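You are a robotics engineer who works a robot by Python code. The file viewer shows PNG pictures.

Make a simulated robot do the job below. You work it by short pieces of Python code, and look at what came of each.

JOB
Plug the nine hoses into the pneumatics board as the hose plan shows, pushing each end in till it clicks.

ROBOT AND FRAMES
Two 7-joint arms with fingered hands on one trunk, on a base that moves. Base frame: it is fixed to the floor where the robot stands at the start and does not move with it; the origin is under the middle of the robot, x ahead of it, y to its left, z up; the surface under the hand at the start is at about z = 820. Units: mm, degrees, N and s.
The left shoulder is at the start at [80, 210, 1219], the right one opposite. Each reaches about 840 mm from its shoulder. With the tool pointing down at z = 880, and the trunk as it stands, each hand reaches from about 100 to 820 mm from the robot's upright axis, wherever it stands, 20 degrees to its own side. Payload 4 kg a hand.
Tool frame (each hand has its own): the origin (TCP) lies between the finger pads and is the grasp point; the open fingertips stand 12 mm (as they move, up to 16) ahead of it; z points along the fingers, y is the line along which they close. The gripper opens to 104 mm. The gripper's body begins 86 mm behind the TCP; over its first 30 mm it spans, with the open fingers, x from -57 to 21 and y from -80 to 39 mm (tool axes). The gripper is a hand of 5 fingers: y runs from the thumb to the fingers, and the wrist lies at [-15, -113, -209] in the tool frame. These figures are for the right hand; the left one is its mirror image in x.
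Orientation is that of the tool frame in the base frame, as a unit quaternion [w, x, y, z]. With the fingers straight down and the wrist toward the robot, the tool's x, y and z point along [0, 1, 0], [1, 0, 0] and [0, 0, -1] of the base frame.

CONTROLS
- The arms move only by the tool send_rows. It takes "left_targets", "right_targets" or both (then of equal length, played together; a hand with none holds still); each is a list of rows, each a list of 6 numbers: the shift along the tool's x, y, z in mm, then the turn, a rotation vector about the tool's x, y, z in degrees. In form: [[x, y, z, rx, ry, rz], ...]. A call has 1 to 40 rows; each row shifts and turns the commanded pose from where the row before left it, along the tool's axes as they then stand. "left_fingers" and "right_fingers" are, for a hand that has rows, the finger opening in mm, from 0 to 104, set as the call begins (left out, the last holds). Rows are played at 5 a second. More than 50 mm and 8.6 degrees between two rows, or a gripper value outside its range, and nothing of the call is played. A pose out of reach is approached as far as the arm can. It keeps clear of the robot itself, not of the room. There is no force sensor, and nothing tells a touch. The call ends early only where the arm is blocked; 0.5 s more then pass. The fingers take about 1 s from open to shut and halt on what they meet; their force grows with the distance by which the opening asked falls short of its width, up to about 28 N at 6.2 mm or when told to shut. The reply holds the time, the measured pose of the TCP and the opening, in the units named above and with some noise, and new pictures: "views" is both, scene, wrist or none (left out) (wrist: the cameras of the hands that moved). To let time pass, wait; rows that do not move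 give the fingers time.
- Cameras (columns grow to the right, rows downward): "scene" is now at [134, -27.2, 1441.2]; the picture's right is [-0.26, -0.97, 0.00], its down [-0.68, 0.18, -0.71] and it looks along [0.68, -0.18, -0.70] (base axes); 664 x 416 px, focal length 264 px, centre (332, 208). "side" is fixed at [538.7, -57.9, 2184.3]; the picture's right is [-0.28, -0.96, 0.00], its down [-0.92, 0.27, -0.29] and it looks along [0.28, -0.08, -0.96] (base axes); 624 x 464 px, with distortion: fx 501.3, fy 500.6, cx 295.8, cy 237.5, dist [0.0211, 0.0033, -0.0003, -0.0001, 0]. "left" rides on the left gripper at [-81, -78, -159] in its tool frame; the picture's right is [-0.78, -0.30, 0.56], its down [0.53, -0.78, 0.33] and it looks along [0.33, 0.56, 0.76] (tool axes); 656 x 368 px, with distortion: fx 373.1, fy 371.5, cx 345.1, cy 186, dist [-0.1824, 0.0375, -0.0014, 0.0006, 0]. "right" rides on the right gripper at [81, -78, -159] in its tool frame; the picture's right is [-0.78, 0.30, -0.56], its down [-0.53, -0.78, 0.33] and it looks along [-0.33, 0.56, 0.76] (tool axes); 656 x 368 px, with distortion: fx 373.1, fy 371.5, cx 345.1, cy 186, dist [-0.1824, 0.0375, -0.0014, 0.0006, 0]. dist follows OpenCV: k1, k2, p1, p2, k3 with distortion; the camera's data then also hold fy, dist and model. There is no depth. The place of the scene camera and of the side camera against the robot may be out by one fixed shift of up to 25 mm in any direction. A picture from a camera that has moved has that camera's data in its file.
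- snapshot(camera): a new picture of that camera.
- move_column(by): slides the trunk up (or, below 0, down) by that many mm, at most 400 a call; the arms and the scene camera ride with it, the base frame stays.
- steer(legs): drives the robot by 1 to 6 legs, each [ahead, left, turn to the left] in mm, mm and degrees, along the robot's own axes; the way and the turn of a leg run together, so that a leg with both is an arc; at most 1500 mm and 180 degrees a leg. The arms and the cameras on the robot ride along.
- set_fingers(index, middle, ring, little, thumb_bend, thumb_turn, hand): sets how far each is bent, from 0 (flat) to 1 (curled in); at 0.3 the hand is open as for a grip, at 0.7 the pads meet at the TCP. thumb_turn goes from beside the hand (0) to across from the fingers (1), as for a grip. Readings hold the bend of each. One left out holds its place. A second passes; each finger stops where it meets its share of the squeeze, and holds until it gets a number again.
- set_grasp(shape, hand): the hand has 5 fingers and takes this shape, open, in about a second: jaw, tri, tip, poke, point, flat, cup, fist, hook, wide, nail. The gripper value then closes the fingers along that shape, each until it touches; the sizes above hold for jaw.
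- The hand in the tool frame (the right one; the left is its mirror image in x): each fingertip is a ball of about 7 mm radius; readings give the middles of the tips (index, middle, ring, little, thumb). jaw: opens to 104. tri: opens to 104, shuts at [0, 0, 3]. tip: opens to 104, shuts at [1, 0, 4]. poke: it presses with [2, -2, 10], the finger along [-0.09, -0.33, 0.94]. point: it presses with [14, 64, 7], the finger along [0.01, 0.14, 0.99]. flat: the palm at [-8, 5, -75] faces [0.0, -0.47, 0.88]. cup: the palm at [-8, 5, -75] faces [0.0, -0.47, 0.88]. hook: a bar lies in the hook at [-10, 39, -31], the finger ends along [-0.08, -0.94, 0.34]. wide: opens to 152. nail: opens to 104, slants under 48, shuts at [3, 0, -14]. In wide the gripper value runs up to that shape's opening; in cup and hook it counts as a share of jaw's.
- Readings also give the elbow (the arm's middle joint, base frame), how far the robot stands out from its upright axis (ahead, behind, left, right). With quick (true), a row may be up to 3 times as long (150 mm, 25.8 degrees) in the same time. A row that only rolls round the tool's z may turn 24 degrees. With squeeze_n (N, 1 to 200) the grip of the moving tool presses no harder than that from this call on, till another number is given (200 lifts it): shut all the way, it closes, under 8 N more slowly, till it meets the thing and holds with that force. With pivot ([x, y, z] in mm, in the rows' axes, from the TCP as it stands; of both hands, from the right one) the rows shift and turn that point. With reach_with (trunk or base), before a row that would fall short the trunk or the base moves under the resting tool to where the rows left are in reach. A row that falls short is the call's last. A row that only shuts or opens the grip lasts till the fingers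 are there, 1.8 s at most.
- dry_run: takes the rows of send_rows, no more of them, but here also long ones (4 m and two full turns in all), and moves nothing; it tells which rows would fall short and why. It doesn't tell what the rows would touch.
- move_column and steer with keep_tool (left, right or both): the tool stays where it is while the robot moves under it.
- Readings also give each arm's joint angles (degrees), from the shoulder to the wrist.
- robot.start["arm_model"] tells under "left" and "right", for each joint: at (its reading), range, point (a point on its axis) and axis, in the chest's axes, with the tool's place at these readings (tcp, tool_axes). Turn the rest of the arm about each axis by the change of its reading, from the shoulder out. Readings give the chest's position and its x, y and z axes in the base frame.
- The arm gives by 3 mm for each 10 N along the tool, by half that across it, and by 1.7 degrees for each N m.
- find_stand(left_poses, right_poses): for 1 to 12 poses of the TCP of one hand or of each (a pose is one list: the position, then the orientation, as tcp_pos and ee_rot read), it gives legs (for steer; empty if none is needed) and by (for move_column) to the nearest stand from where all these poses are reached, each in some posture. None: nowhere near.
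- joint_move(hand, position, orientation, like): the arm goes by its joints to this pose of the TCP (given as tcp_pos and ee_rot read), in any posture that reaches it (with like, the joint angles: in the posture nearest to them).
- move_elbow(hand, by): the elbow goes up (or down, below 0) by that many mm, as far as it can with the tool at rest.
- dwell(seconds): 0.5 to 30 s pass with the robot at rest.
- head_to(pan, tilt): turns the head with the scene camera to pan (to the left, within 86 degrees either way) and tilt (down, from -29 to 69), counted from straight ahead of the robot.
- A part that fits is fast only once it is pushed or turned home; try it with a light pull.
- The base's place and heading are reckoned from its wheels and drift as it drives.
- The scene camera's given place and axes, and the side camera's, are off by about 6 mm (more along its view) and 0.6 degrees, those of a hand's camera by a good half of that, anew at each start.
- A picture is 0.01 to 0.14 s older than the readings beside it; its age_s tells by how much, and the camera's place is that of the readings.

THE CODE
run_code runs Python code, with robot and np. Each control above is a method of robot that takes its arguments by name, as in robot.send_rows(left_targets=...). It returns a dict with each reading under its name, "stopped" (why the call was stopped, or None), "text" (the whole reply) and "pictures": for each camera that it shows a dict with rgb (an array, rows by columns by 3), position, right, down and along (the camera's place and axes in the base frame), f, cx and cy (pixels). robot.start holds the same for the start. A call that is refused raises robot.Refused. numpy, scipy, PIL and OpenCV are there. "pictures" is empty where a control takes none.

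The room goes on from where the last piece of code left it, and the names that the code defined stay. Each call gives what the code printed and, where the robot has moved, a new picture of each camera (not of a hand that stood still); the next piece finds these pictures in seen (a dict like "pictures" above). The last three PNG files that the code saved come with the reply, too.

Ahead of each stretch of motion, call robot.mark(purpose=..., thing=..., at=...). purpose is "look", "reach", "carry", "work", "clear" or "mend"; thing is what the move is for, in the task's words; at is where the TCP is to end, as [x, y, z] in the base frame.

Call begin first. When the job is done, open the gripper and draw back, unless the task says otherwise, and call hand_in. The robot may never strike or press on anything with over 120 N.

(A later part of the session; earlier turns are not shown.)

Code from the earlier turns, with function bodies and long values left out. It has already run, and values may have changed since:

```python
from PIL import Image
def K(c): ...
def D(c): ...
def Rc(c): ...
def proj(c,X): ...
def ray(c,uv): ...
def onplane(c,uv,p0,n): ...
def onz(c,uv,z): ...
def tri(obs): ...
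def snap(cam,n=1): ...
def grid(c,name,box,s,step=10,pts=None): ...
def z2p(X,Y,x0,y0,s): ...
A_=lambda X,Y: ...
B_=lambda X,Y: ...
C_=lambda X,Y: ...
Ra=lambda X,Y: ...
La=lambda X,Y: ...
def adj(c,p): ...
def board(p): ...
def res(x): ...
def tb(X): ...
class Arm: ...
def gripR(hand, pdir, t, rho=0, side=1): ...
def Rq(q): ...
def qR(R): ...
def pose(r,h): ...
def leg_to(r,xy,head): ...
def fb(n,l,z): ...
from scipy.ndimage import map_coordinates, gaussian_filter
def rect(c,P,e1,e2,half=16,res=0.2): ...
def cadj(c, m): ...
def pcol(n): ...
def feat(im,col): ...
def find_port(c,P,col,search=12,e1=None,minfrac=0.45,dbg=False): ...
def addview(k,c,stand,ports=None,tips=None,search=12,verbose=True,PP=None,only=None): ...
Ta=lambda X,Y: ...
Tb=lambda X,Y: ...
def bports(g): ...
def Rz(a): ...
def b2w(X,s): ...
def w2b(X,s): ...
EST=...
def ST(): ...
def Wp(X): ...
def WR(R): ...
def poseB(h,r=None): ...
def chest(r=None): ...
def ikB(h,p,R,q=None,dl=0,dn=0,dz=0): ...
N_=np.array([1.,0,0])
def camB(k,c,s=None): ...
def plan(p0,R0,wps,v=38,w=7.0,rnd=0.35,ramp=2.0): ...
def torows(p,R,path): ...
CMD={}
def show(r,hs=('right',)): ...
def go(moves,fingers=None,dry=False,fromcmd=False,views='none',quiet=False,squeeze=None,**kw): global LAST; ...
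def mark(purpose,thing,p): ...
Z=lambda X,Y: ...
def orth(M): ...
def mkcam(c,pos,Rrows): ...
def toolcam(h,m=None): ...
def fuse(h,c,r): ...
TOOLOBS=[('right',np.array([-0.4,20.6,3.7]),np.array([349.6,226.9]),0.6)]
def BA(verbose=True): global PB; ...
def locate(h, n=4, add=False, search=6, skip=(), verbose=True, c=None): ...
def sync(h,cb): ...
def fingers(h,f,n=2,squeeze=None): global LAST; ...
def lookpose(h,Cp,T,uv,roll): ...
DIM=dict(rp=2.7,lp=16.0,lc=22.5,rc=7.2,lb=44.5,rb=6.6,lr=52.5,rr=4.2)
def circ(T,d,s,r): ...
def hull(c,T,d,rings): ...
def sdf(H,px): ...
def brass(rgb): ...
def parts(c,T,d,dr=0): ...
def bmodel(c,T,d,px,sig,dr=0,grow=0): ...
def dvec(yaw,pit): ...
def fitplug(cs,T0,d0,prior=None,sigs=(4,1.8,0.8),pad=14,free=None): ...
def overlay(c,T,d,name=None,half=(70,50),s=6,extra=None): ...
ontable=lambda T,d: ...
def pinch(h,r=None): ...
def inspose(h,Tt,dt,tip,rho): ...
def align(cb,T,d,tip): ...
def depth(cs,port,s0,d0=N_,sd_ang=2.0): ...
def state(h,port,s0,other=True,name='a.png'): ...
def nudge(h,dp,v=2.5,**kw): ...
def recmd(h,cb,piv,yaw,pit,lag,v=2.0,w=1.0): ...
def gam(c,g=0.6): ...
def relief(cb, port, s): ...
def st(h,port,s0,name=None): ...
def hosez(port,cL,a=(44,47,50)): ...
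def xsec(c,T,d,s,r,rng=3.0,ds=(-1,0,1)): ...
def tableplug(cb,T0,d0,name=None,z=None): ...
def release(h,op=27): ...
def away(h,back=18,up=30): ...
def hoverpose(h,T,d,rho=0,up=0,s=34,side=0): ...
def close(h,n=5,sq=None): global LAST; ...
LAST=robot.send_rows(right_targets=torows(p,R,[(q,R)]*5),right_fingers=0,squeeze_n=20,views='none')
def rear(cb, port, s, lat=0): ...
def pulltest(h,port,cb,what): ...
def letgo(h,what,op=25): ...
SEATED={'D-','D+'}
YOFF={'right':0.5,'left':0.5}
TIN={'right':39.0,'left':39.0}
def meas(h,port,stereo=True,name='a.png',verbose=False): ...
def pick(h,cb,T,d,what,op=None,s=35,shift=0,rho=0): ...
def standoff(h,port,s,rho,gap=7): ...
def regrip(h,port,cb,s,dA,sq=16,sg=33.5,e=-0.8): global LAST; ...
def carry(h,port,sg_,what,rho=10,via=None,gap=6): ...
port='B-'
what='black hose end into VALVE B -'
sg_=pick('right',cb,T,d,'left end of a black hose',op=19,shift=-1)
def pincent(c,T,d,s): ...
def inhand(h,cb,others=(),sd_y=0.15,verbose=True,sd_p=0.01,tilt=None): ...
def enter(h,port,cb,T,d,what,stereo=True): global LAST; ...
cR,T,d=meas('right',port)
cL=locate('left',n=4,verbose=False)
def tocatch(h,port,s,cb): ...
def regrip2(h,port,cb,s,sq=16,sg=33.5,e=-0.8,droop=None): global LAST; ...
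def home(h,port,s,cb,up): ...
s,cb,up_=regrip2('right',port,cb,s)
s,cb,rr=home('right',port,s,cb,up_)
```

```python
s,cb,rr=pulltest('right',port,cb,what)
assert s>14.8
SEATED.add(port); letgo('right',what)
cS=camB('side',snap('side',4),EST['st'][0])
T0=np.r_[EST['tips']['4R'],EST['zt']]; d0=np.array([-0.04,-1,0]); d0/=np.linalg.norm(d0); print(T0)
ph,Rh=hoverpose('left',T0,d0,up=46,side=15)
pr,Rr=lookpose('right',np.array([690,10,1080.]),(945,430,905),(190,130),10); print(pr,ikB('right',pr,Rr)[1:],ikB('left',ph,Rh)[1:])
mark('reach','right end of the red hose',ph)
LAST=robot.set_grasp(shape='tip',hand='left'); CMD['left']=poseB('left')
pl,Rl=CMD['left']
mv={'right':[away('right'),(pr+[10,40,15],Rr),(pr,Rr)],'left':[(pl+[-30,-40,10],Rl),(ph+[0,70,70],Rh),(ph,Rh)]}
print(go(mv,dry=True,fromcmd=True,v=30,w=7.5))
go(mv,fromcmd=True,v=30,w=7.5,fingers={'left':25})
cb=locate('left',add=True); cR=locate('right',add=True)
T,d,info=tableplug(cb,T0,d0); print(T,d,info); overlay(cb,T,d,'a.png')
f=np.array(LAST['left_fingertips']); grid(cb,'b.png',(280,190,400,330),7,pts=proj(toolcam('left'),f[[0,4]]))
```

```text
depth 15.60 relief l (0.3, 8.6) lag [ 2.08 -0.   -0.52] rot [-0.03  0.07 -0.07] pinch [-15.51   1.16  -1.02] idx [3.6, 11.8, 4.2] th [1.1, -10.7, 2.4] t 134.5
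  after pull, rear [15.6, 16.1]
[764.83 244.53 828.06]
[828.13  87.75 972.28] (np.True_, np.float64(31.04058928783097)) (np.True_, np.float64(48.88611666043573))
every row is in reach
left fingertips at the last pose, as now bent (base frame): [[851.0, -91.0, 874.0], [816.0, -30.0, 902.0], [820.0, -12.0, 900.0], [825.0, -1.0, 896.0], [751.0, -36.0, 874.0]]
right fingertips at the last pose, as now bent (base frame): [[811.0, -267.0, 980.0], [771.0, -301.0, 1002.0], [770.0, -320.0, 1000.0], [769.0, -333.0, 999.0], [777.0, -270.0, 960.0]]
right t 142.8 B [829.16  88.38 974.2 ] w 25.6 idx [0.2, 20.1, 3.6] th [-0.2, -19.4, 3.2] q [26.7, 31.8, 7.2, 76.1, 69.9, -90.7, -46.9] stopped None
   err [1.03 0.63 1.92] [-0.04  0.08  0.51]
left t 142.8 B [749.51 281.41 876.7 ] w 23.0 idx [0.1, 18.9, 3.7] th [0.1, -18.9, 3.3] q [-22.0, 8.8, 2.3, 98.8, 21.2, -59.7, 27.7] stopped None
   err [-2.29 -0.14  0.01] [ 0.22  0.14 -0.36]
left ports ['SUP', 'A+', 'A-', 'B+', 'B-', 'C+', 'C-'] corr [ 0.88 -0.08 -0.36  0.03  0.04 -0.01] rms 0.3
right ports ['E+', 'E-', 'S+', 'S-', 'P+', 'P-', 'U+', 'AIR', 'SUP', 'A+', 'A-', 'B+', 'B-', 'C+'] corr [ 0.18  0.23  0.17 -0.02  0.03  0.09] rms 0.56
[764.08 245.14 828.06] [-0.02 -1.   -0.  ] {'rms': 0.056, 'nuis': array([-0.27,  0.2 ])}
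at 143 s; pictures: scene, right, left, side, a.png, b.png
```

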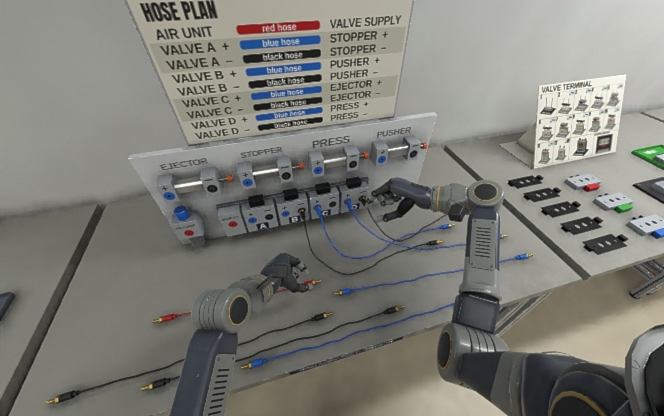

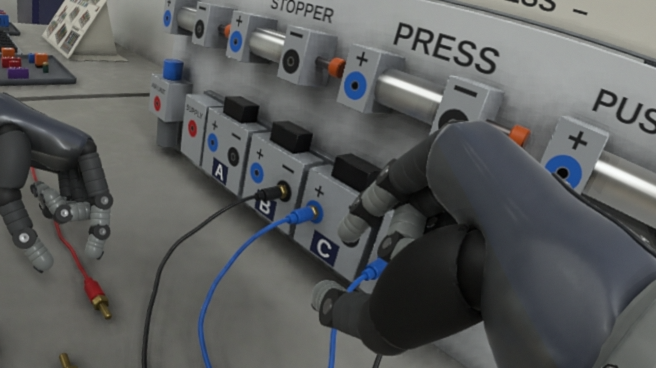

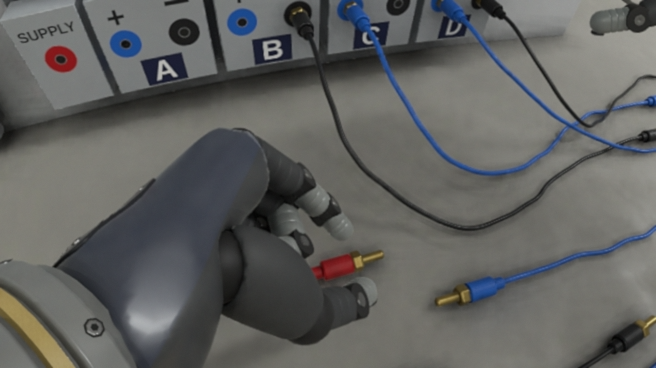

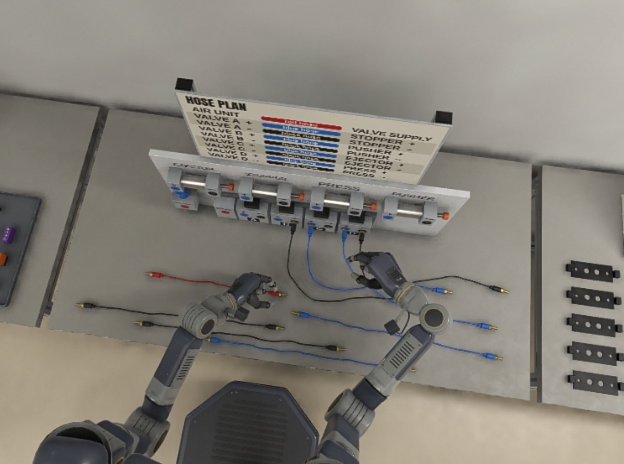

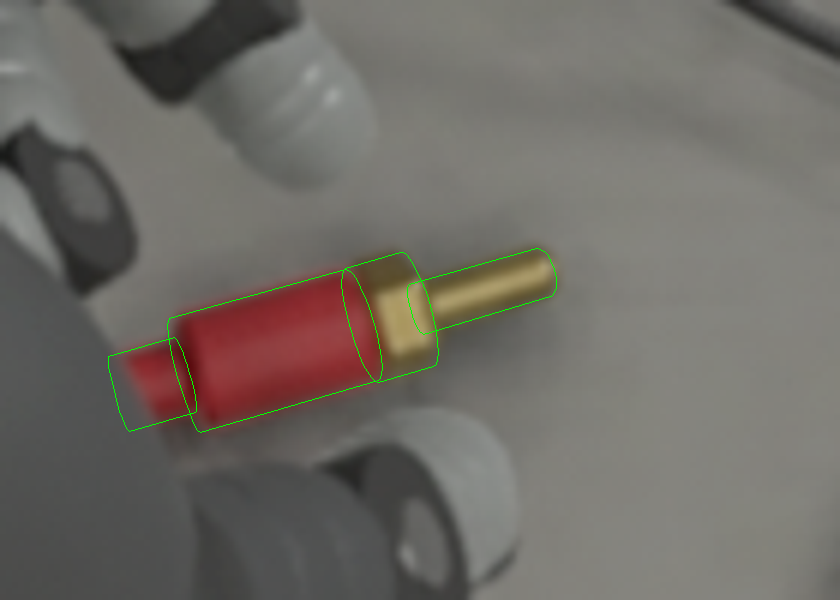

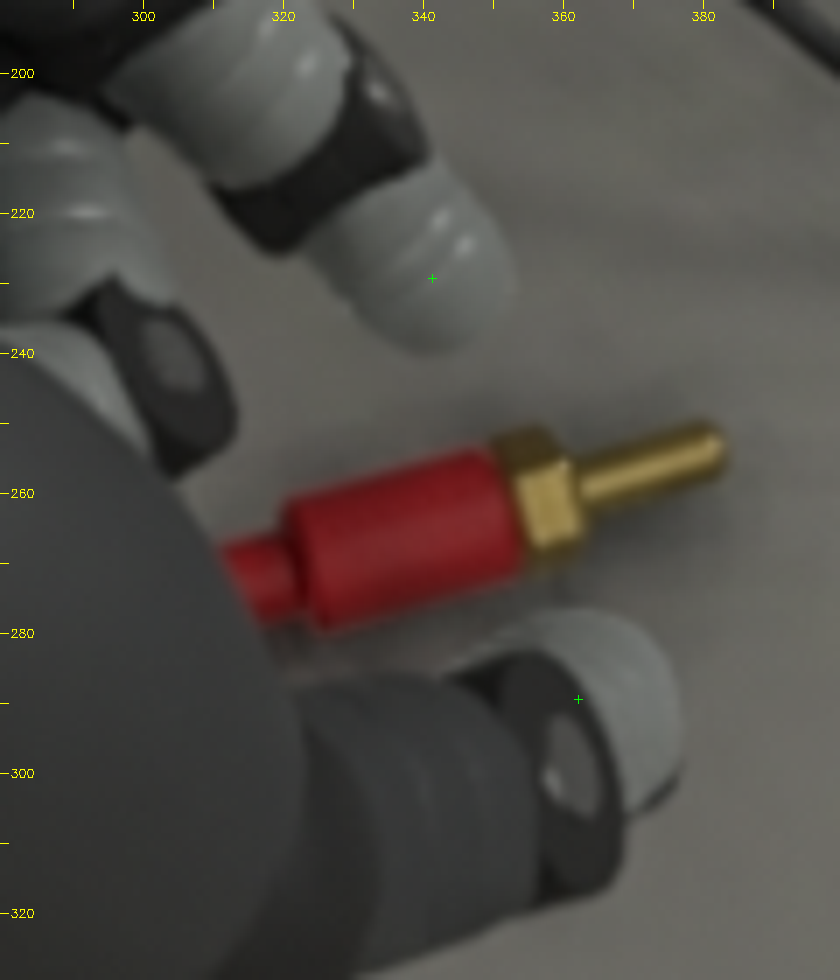

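```python
TOOLOBS.append(('left',np.array([0.1,18.9,3.7]),np.array([341.0,228.3]),0.8))
BA()
cb=locate('left'); T,d,info=tableplug(cb,T,d); print(T,d)
port='SUP'; what='red hose end into VALVE SUPPLY'
sg_=pick('left',cb,T,d,'right end of the red hose')
carry('left',port,sg_,what,gap=7)
cb,T,d=meas('left',port,verbose=True)
```

```text
rms [0.56, 0.26, 0.41, 0.41, 0.35, 0.5, 0.33, 0.3, 0.27, 0.64, 0.5, 0.27, 0.45, 0.16, 0.17, 0.28, 0.52]
g [1034.6   904.65   -0.02    0.03  904.57  175.99   94.   -159.86   91.99 -107.91    4.18   46.01  827.68]
sd [0.58 0.58 0.08 0.2  0.6  0.07 0.07 0.14 0.04 0.14 0.22 0.03 0.77]
scene [-15.57  -0.97   3.52   0.21   0.83   1.05] [1.55 1.73 1.   0.13 0.12 0.1 ]
side [-13.61  -8.29  -1.14  -0.11   0.2   -0.02] [3.15 3.21 1.42 0.16 0.16 0.15]
right [-1.58 -0.7   3.63  0.16  0.19  0.1 ] [0.3  0.34 0.62 0.06 0.06 0.06]
left [ 1.56 -2.68 -7.03 -0.17 -0.02  0.1 ] [0.48 0.48 0.75 0.08 0.08 0.07]
{0: array([ 990.1 , -126.89,  -24.78]), 1: array([ 993.71, -130.74,  -25.06])} [0.84 1.05 0.12 0.39 0.39 0.07]
left ports ['SUP', 'A+', 'A-', 'B+', 'B-', 'C+', 'C-'] corr [ 0.45 -0.23 -0.19  0.04  0.03  0.  ] rms 0.24
[764.14 245.19 827.68] [-0.02 -1.   -0.  ]
pinch-axis [1.2  0.96 2.9 ] {'rms': 0.059, 'nuis': array([-0.18,  0.17])}
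closed w 7.6 [-1.0, 10.2, 3.7] [-0.8, -14.0, 3.2] gap 24.2 t 145.9
  inhand tip [-26.76  -1.94  28.83] tilt 40.1 yaw -0.8 s 36.1 e 2.75 y 0.51 w 24.2 [0.0, -0.0] {'rms': 0.062, 'nuis': array([-0.14,  0.14])}
left ports ['E-', 'AIR', 'SUP', 'A+'] corr [-0.32 -1.53 -0.71 -0.   -0.04  0.03] rms 0.48
mono   [-5.87  2.73 -0.58] [ 2.1 -0.7] ['E-', 'AIR', 'SUP', 'A+']
right ports ['E+', 'E-', 'S+', 'S-', 'P+', 'P-', 'U+', 'SUP', 'A+', 'A-', 'B+', 'B-', 'C+'] corr [-0.4   0.15  0.73  0.    0.04  0.07] rms 0.39
  inhand tip [-27.18  -1.27  28.55] tilt 38.6 yaw 0.2 s 36.2 e 3.19 y 0.6 w 24.2 [0.1, -0.1, 0.0, -0.0, 0.0, -0.4, 0.4] {'rms': 0.059, 'nuis': array([ 0.06, -0.11])}
stereo [-5.78  2.76 -0.7 ] [ 2.1 -0.3]
at 150 s; pictures: scene, left, side, a.png
```

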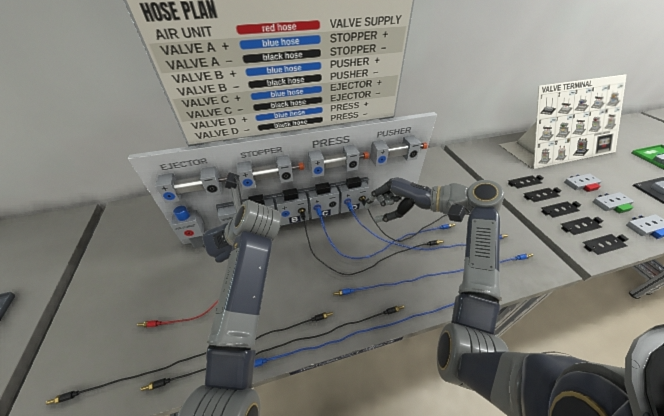

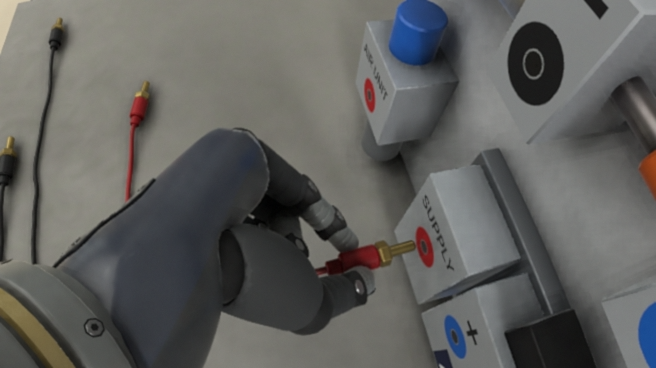

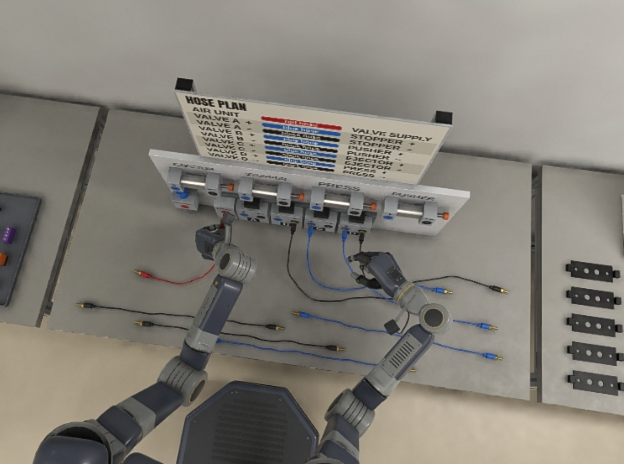

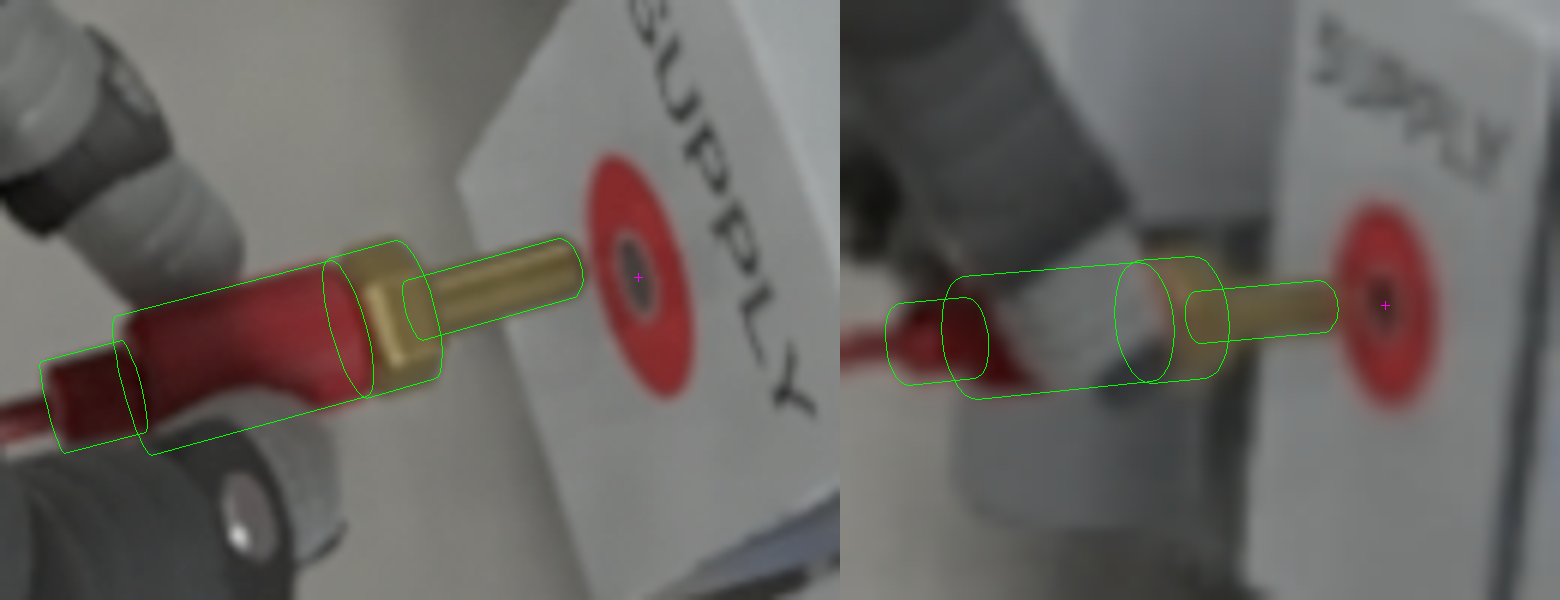

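```python
def insert(h,port,cb,T,d,what,stereo=True):
    s,cb,slip=enter(h,port,cb,T,d,what,stereo)
    if s<2.8 or slip>1.8: raise RuntimeError('entry doubtful')
    s,cb=tocatch(h,port,s,cb)
    if s<7.5: raise RuntimeError('stuck before the catch')
    s,cb,up_=regrip2(h,port,cb,s,sg=34.5)
    s,cb,rr=home(h,port,s,cb,up_)
    return s,cb,rr
s,cb,rr=insert('left',port,cb,T,d,what)
```

```text
mono   [-4.25 -0.32  0.32] [-0.2  0. ] ['E-', 'AIR', 'SUP', 'A+']
  inhand tip [-27.09  -1.83  28.17] tilt 39.1 yaw -0.5 s 35.9 e 2.65 y 0.45 w 24.2 [0.0, -0.0, 0.2, 0.1, -0.2, -0.1, -0.2] {'rms': 0.067, 'nuis': array([-0.07, -0.01])}
stereo [-4.19 -0.24 -0.07] [-0.1 -0.4]
depth 3.75 relief l (0.45, 8.1) lag [-0.1   0.17 -0.3 ] rot [ 0.07 -0.01 -0.27] pinch [-31.64   0.8    1.84] idx [-0.3, 11.0, 4.9] th [0.0, -13.6, 2.5] t 152.7
  grip s before 36.3 now 35.4
depth 8.92 relief l (0.4, 8.1) lag [-1.77  0.02 -0.3 ] rot [ 0.15  0.09 -0.19] pinch [-25.43   0.95   2.46] idx [-0.3, 11.0, 4.9] th [-1.8, -12.6, 2.9] t 153.6
regrip: depth 9.1 relief (-0.7, 8.6) off [-1.01 -0.03 -0.99]
depth 9.09 relief l (-0.5, 8.3) lag [ 0.27  0.61 -0.09] rot [0.   0.03 0.03] pinch [-24.11  -1.71  -1.16] idx [-1.1, 9.0, 3.5] th [-0.1, -13.5, 1.9] t 156.7
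depth 14.82 relief l (0.9, 8.4) lag [-4.08  2.13 -1.18] rot [0.12 0.45 0.44] pinch [-16.73   0.2   -1.56] idx [-2.0, 10.6, 4.2] th [1.8, -12.1, 1.9] t 158.2
  rear [14.8, 15.2]
at 158 s; pictures: scene, left, side, a.png
```

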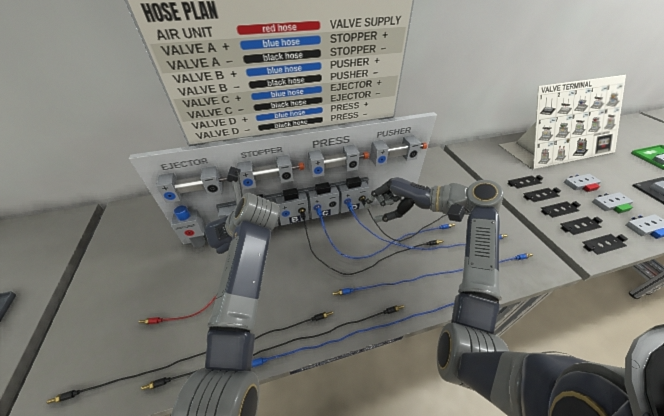

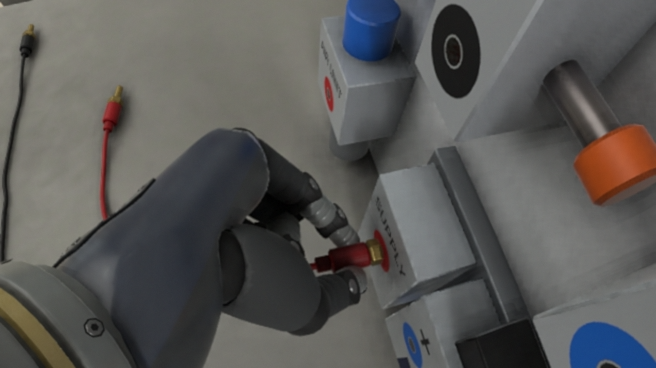

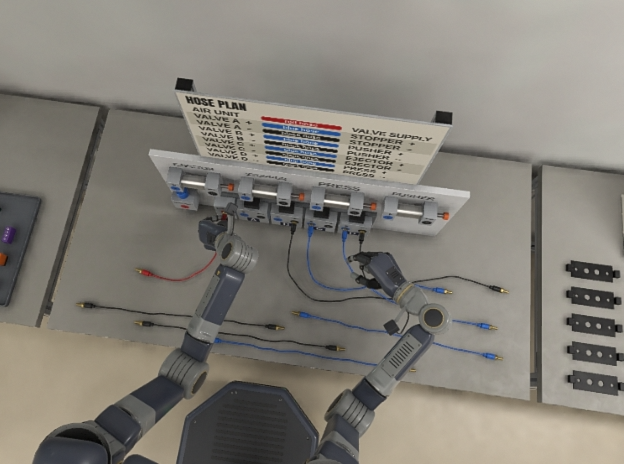

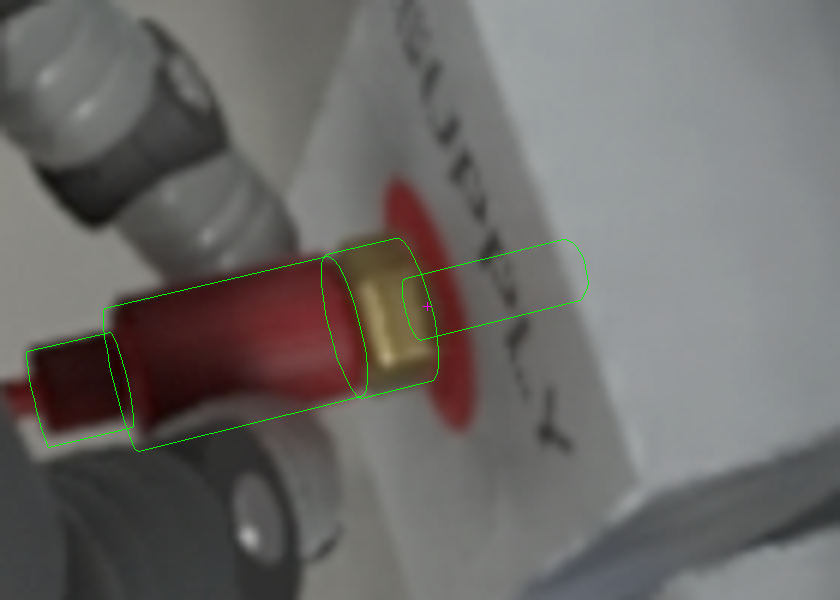

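```python
def more(h,port,s,cb,dn=2.5):
    sg=1 if h=='right' else -1; rl=relief(cb,port,s); dl=np.clip(-rl[0]*0.6,-0.8,0.8) if 7.6<rl[1]<9.2 else 0
    nudge(h,[dn,dl,0.3],v=2,quiet=True); s,cb=st(h,port,min(s+1,15.5),'a.png'); rr=rear(cb,port,s+0.3); print('  rear',rr); return s,cb,rr
s,cb,rr=more('left',port,s,cb)
cb=locate('left',n=8); grid(gam(cb,0.7),'b.png',(290,215,410,300),9,pts=proj(cb,[PB[port]+[-k,0,0] for k in (0,6.8,27.6,35.3)]))
```

```text
depth 15.60 relief l (0.6, 8.4) lag [-5.85  2.41 -1.44] rot [0.14 0.53 0.37] pinch [-16.01  -0.07  -1.53] idx [-2.0, 10.6, 4.2] th [1.8, -12.1, 1.9] t 158.9
  rear [15.5, 15.9]
left ports ['E-', 'AIR', 'SUP', 'A+'] corr [ 0.13 -0.6   0.74  0.07 -0.   -0.03] rms 0.3
at 159 s; pictures: scene, side, a.png, b.png
```

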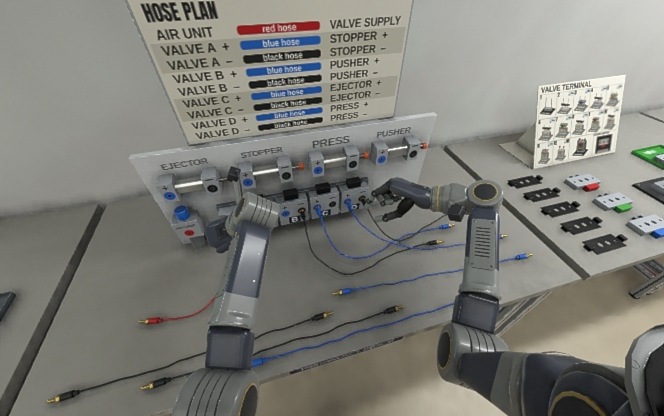

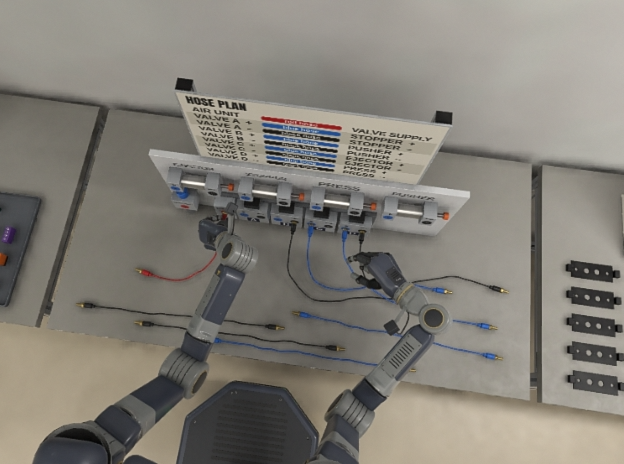

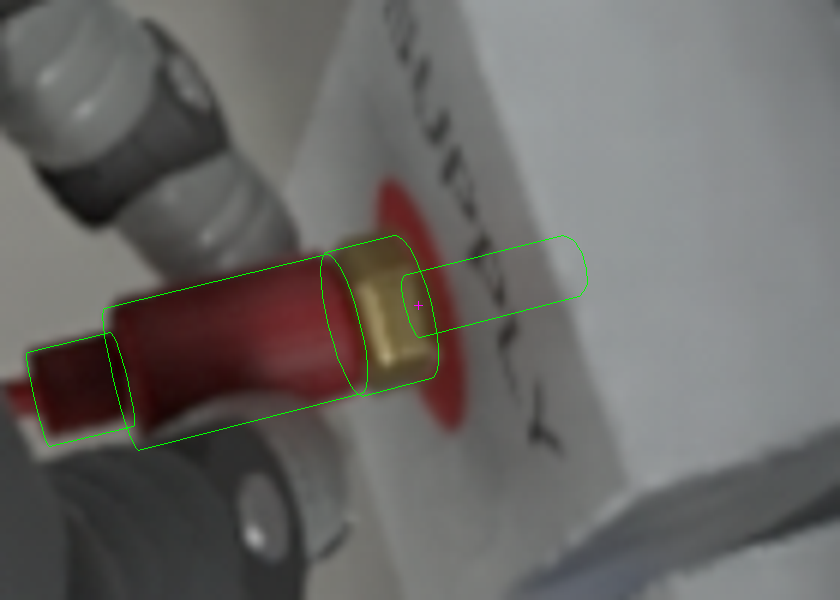

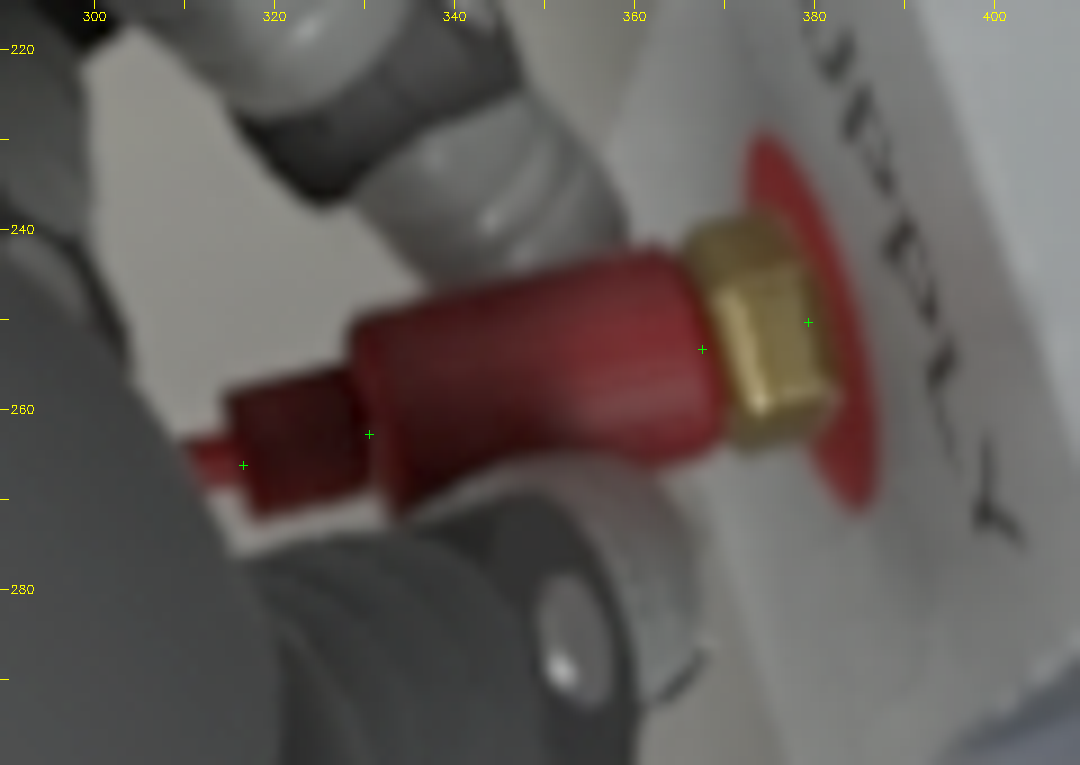

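```python
def home(h,port,s,cb,up):
    sg=1 if h=='right' else -1; p,R=CMD[h]; rl=relief(cb,port,s); dl=(-rl[0]*0.6 if 7.6<rl[1]<9.2 else 0.5*sg)
    go({h:[(p+[1.5,dl,up],R),(p+[15.8-s+6.5,dl+1.4*sg,up+0.8],R)]},fromcmd=True,v=2.5,rnd=0,ramp=1,quiet=True)
    s,cb=st(h,port,14.5,'a.png'); rr=rear(cb,port,s+0.3); print('  rear',rr); return s,cb,rr
def finish(h,port,cb,what):
    s,cb,rr=pulltest(h,port,cb,what)
    if s<15.0: raise RuntimeError('moved in the pull')
    SEATED.add(port); letgo(h,what)
def unit(v): v=np.array(v,float); return v/np.linalg.norm(v)
finish('left',port,cb,what)
T0=np.r_[EST['tips']['7R'],EST['zt']]; d0=unit([0.0,-1,0])
ph,Rh=hoverpose('left',T0,d0,up=46,side=15)
mark('reach','right end of a black hose',ph)
go({'left':[away('left'),(ph+[25,35,45],Rh),(ph,Rh)]},fromcmd=True,v=34,w=7.5,quiet=True)
cb=locate('left')
T,d,info=tableplug(cb,T0,d0); print(T,d,info); overlay(cb,T,d,'a.png')
```

```text
depth 15.74 relief l (0.2, 8.4) lag [ 1.41  0.44 -0.84] rot [0.06 0.01 0.02] pinch [-16.89  -0.71  -0.52] idx [-2.9, 9.8, 3.5] th [-1.7, -13.0, 2.5] t 160.5
  after pull, rear [15.6, 15.8]
left no ports
[673.55 238.76 827.68] [ 0.02 -1.   -0.  ] {'rms': 0.053, 'nuis': array([-0.24,  0.21])}
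at 167 s; pictures: scene, left, side, a.png
```

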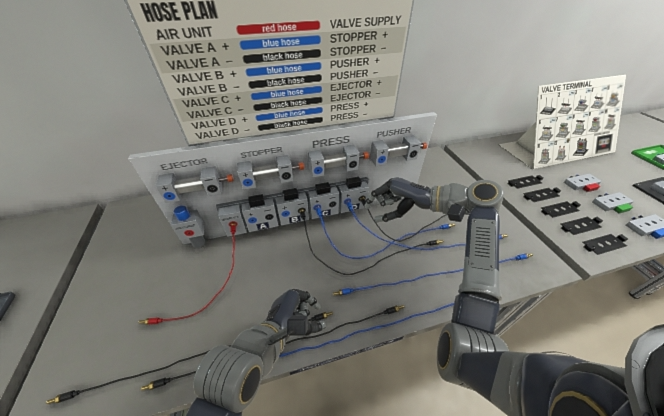

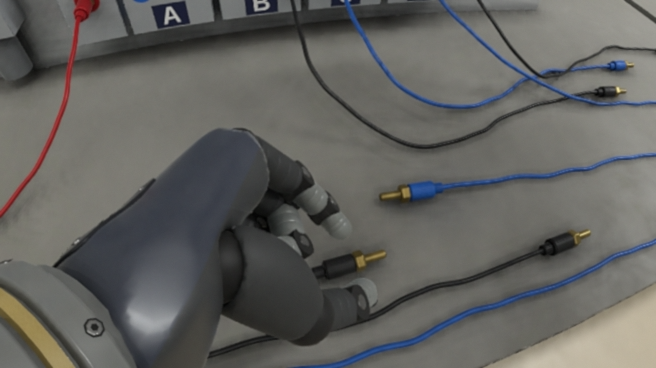

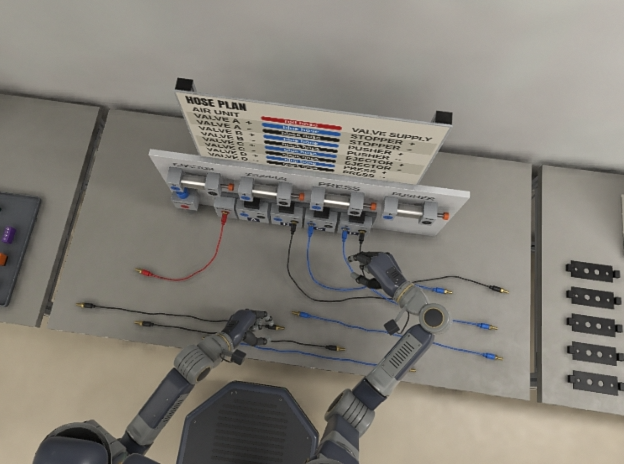

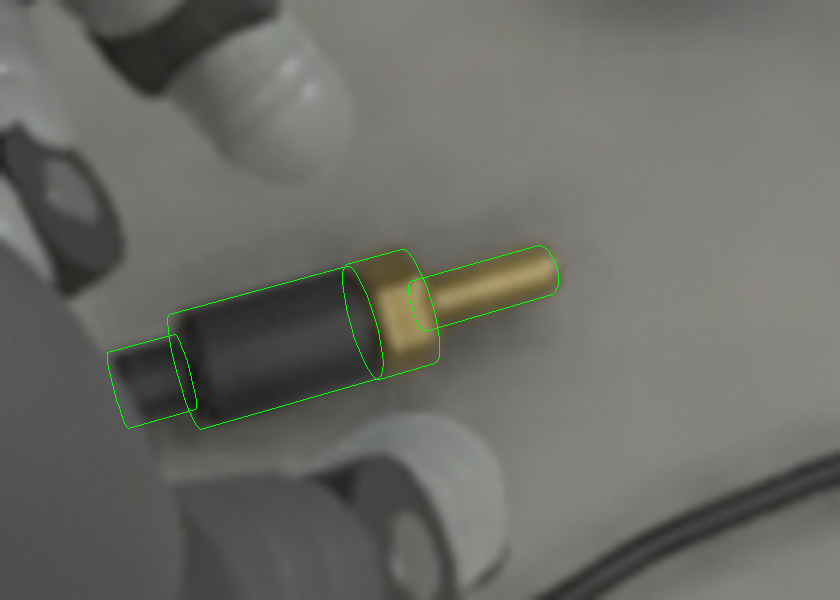

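```python
def pick(h,cb,T,d,what,op=None,s=35,shift=0,rho=0,low=None):
    low=(-0.8 if len(cb['obs'])>=3 else -1.3) if low is None else low
    Pg,Rg=hoverpose(h,T,d,up=low,s=s,side=shift,rho=rho)
    sync(h,cb); mark('reach',what,Pg)
    go({h:[(Pg+[0,0,16],Rg),(Pg,Rg)]},fromcmd=True,v=16,quiet=True,fingers={h:op} if op else None)
    cb0=locate(h,verbose=False,n=2); T0,d0,info=tableplug(cb0,T,d); off=cb0['p']+cb0['R']@pinch(h)[0]-(T0-s*d0); print('pinch-axis',off,info)
    if off[2]>4.2 or np.linalg.norm(off[:2])>5: overlay(cb0,T0,d0,'a.png'); raise RuntimeError('not down on the plug')
    close(h,5,8)
    cb=locate(h,verbose=False,n=3); T1,d1_,Tt,dt=inhand(h,cb,tilt=40)
    if not 22<pinch(h)[2]<27: overlay(cb,T1,d1_,'a.png'); raise RuntimeError('odd grip')
    return (T1-cb['p']-cb['R']@pinch(h)[0])@d1_
port='A-'; what='black hose end into VALVE A -'
sg_=pick('left',cb,T,d,'right end of a black hose')
carry('left',port,sg_,what,gap=7,via=lambda ps,Rs:[(ps+[-70,-5,2],Rs)])
cb,T,d=meas('left',port)
```

```text
pinch-axis [ 0.38 -0.1   1.56] {'rms': 0.056, 'nuis': array([-0.14,  0.06])}
closed w 15.3 [-1.7, 11.5, 3.7] [-1.9, -11.7, 2.5] gap 23.2 t 169.4
  inhand tip [-26.57   0.14  28.35] tilt 40.0 yaw 0.0 s 35.2 e 3.43 y 0.45 w 23.2 [-0.7, 0.6] {'rms': 0.205, 'nuis': array([-0.21,  0.2 ])}
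mono   [-6.65  2.5   1.6 ] [ 2.  -0.2] ['S+', 'SUP', 'A+', 'A-', 'B+']
  inhand tip [-27.3   -0.23  27.79] tilt 37.3 yaw -0.4 s 35.5 e 3.49 y 0.98 w 24.9 [0.1, -0.1, -0.1, 0.0, 0.1, 0.2, -0.1] {'rms': 0.069, 'nuis': array([-0.13,  0.04])}
stereo [-6.23  2.64  1.02] [1.6 1.4]
at 174 s; pictures: scene, left, side, a.png
```

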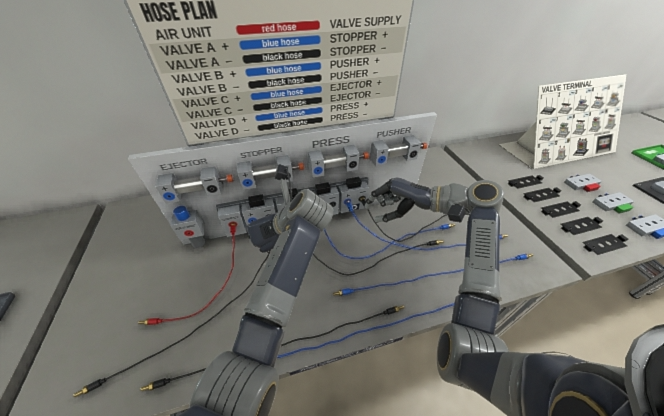

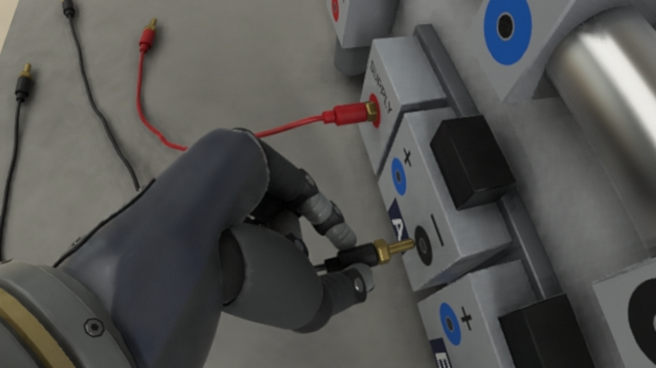

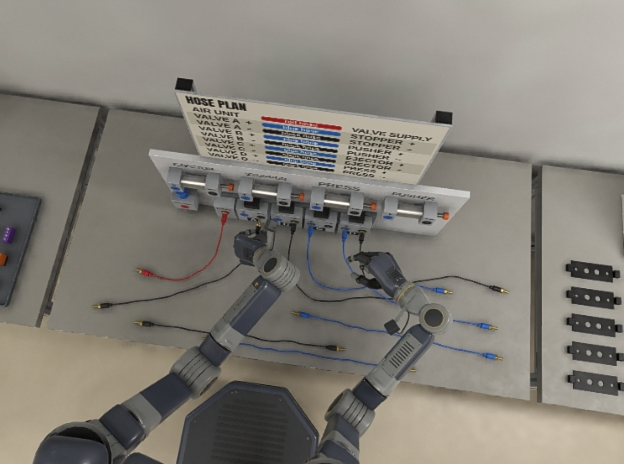

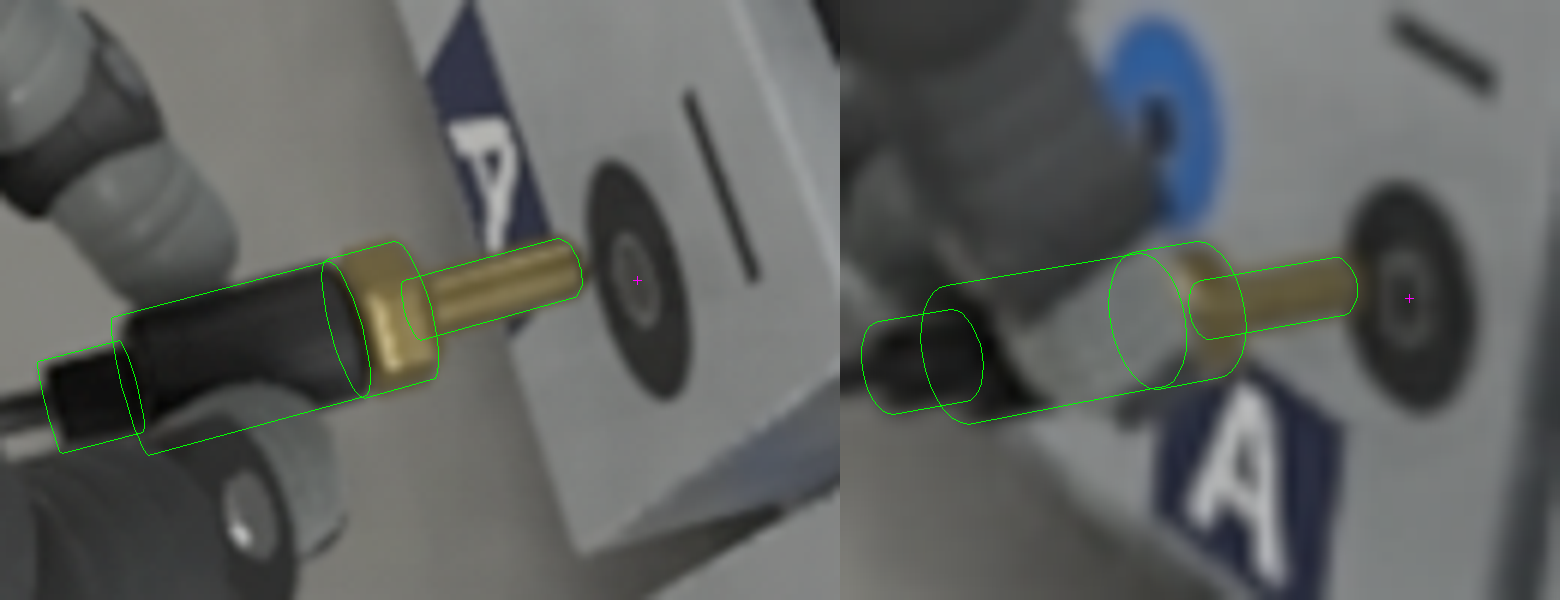

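```python
def standoff(h,port,s,rho,gap=7):
    sg=1 if h=='right' else -1; tl=np.radians(38.5); dt=np.array([sg*np.cos(tl),-0.022 if h=='right' else -0.003,np.sin(tl)]); dt/=np.linalg.norm(dt)
    Tt=np.array([sg*0.9,0.0,3.5])+(s+0.2)*dt+3.1*np.array([-sg*np.sin(tl),0,np.cos(tl)])
    return inspose(h,Tt,dt,PB[port]-gap*N_,rho)
s,cb,rr=insert('left',port,cb,T,d,what)
```

```text
mono   [-1.54  4.17  6.57] [ 3.3 -2.5] ['S+', 'SUP', 'A+', 'A-', 'B+']
  inhand tip [-30.28   8.61  32.38] tilt 43.0 yaw 15.9 s 42.2 e 1.69 y 0.12 w 18.1 [0.1, -0.1, 1.6, -2.2] {'rms': 0.153, 'nuis': array([-0.71, -5.14])}
stereo [ 2.5   8.39 -3.1 ] [14.9 -8.4]
mono   [-7.95 -4.32  2.8 ] [-11.2   6. ] ['AIR', 'SUP', 'A+', 'A-', 'B+']
  inhand tip [-30.53 -13.18  35.4 ] tilt 44.9 yaw -19.1 s 45.9 e 1.18 y -1.0 w 9.6 [1.3, -1.2, -2.1] {'rms': 0.451, 'nuis': array([-1.38, -5.35])}
stereo [ -6.34 -21.89   1.02] [-32.8   3.7]
Traceback (most recent call last):
  File "code78", line 6, in <module>
    s,cb,rr=insert('left',port,cb,T,d,what)
            ~~~~~~^^^^^^^^^^^^^^^^^^^^^^^^^
  File "code74", line 3, in insert
    s,cb,slip=enter(h,port,cb,T,d,what,stereo)
              ~~~~~^^^^^^^^^^^^^^^^^^^^^^^^^^^
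  File "code70", line 44, in enter
    if np.linalg.norm(e[1:])>1.5: raise RuntimeError('still off')
                                  ^^^^^^^^^^^^^^^^^^^^^^^^^^^^^^^
RuntimeError: still off
at 177 s; pictures: scene, left, side, a.png
```

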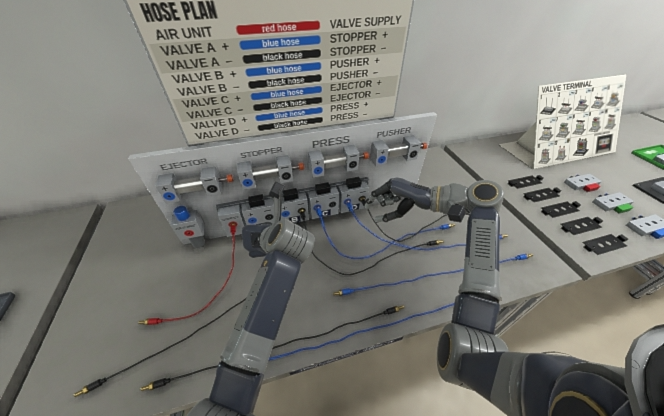

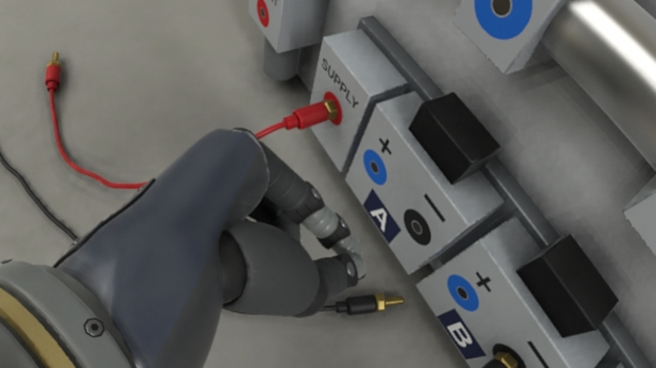

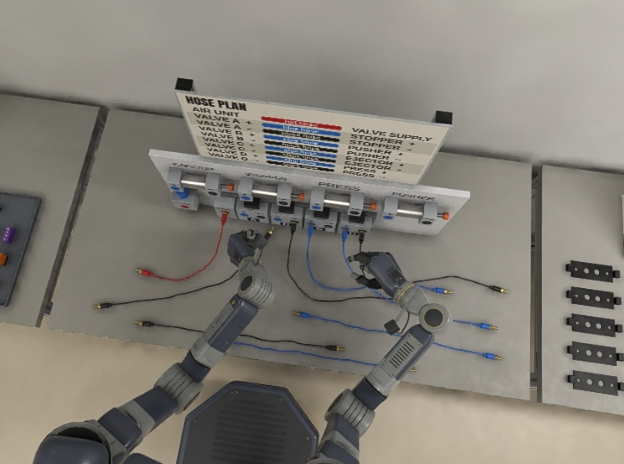

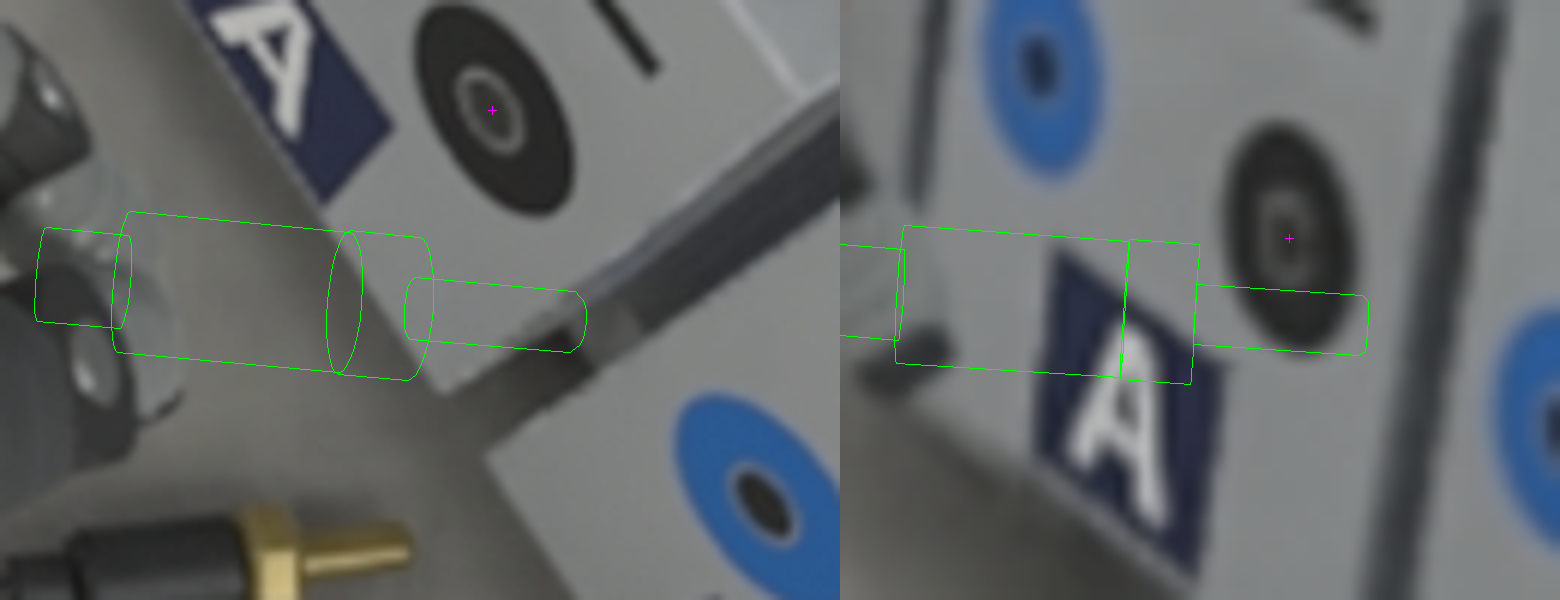

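```python
cb=locate('left'); 
T0=onz(cb,(403,299),EST['zt']); X1=onz(cb,(337,307),EST['zt']); d0=unit(T0-X1); print(T0,X1,d0)
T,d,info=tableplug(cb,T0,d0); print(T,d,info,np.degrees(np.arctan2(d[1],d[0]))); overlay(cb,T,d,'a.png')
ph,Rh=hoverpose('left',T,d,up=0,rho=4.5); print(ph,ikB('left',ph,Rh), cb['p'], LAST['left_fingertips'])
```

```text
left ports ['AIR', 'SUP', 'A+', 'A-', 'B+'] corr [ 0.71 -1.12  0.28  0.14  0.05  0.02] rms 0.48
[953.83 312.44 827.68] [906.88 332.62 827.68] [ 0.92 -0.4   0.  ]
[952.89 312.62 827.68] [ 0.91 -0.4   0.  ] {'rms': 0.06, 'nuis': array([-0.3 ,  0.26])} -23.844949462566554
[919.82 328.01 830.26] (array([-39.23,  36.54,  14.48,  54.98, -49.71, -61.63, 119.09]), np.True_, np.float64(52.90554929801864)) [904.6  347.21 906.44] [[-0.8, 5.4, 4.3], [8.0, -2.5, -58.5], [24.6, -5.1, -65.9], [36.8, -4.6, -70.7], [0.0, -4.1, 3.0]]
at 177 s; pictures: a.png
```

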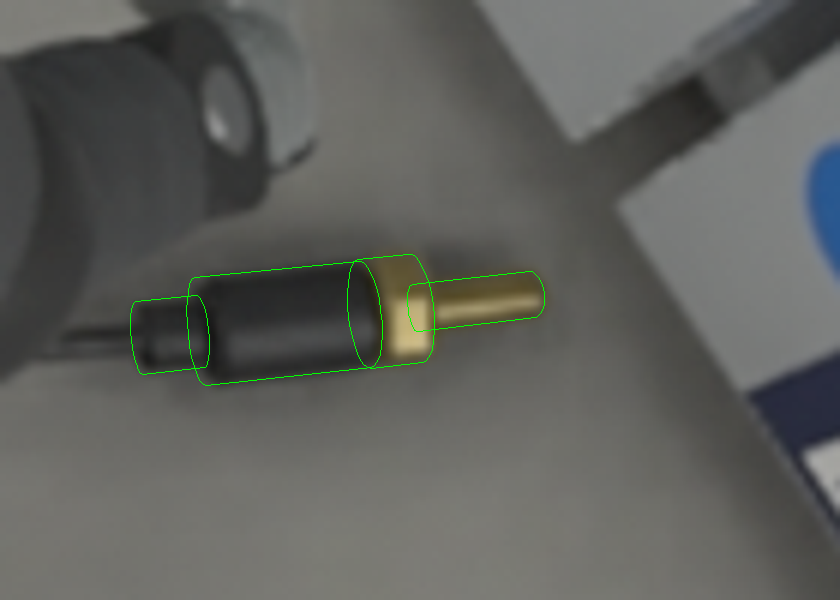

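```python
names=[k for k,v in globals().items() if callable(v) and getattr(v,'__module__',None) in (None,'__main__',globals().get('__name__')) and hasattr(v,'__code__')]
ims={c:snap(c,3) for c in ['scene','side','left','right']}
Image.fromarray(np.clip(ims['side']['rgb'],0,255).astype('uint8')).resize((1248,928),Image.LANCZOS).save('a.png')
Image.fromarray(np.clip(ims['scene']['rgb'],0,255).astype('uint8')).resize((1328,832),Image.LANCZOS).save('b.png')
Image.fromarray(np.vstack([np.clip(ims[c]['rgb'],0,255).astype('uint8') for c in ['left','right']])).resize((984,1104),Image.LANCZOS).save('c.png')
print(T,d,port,what,poseB('left'),poseB('right'))
```

```text
[952.89 312.62 827.68] [ 0.91 -0.4   0.  ] A- black hose end into VALVE A - (array([902.62, 347.27, 905.9 ]), array([[-0.7 ,  0.28,  0.66],
       [ 0.09,  0.95, -0.3 ],
       [-0.71, -0.15, -0.69]])) (array([829.09,  88.33, 974.6 ]), array([[-0.65,  0.74,  0.18],
       [ 0.65,  0.4 ,  0.65],
       [ 0.41,  0.53, -0.74]]))
at 177 s; pictures: a.png, b.png, c.png
```

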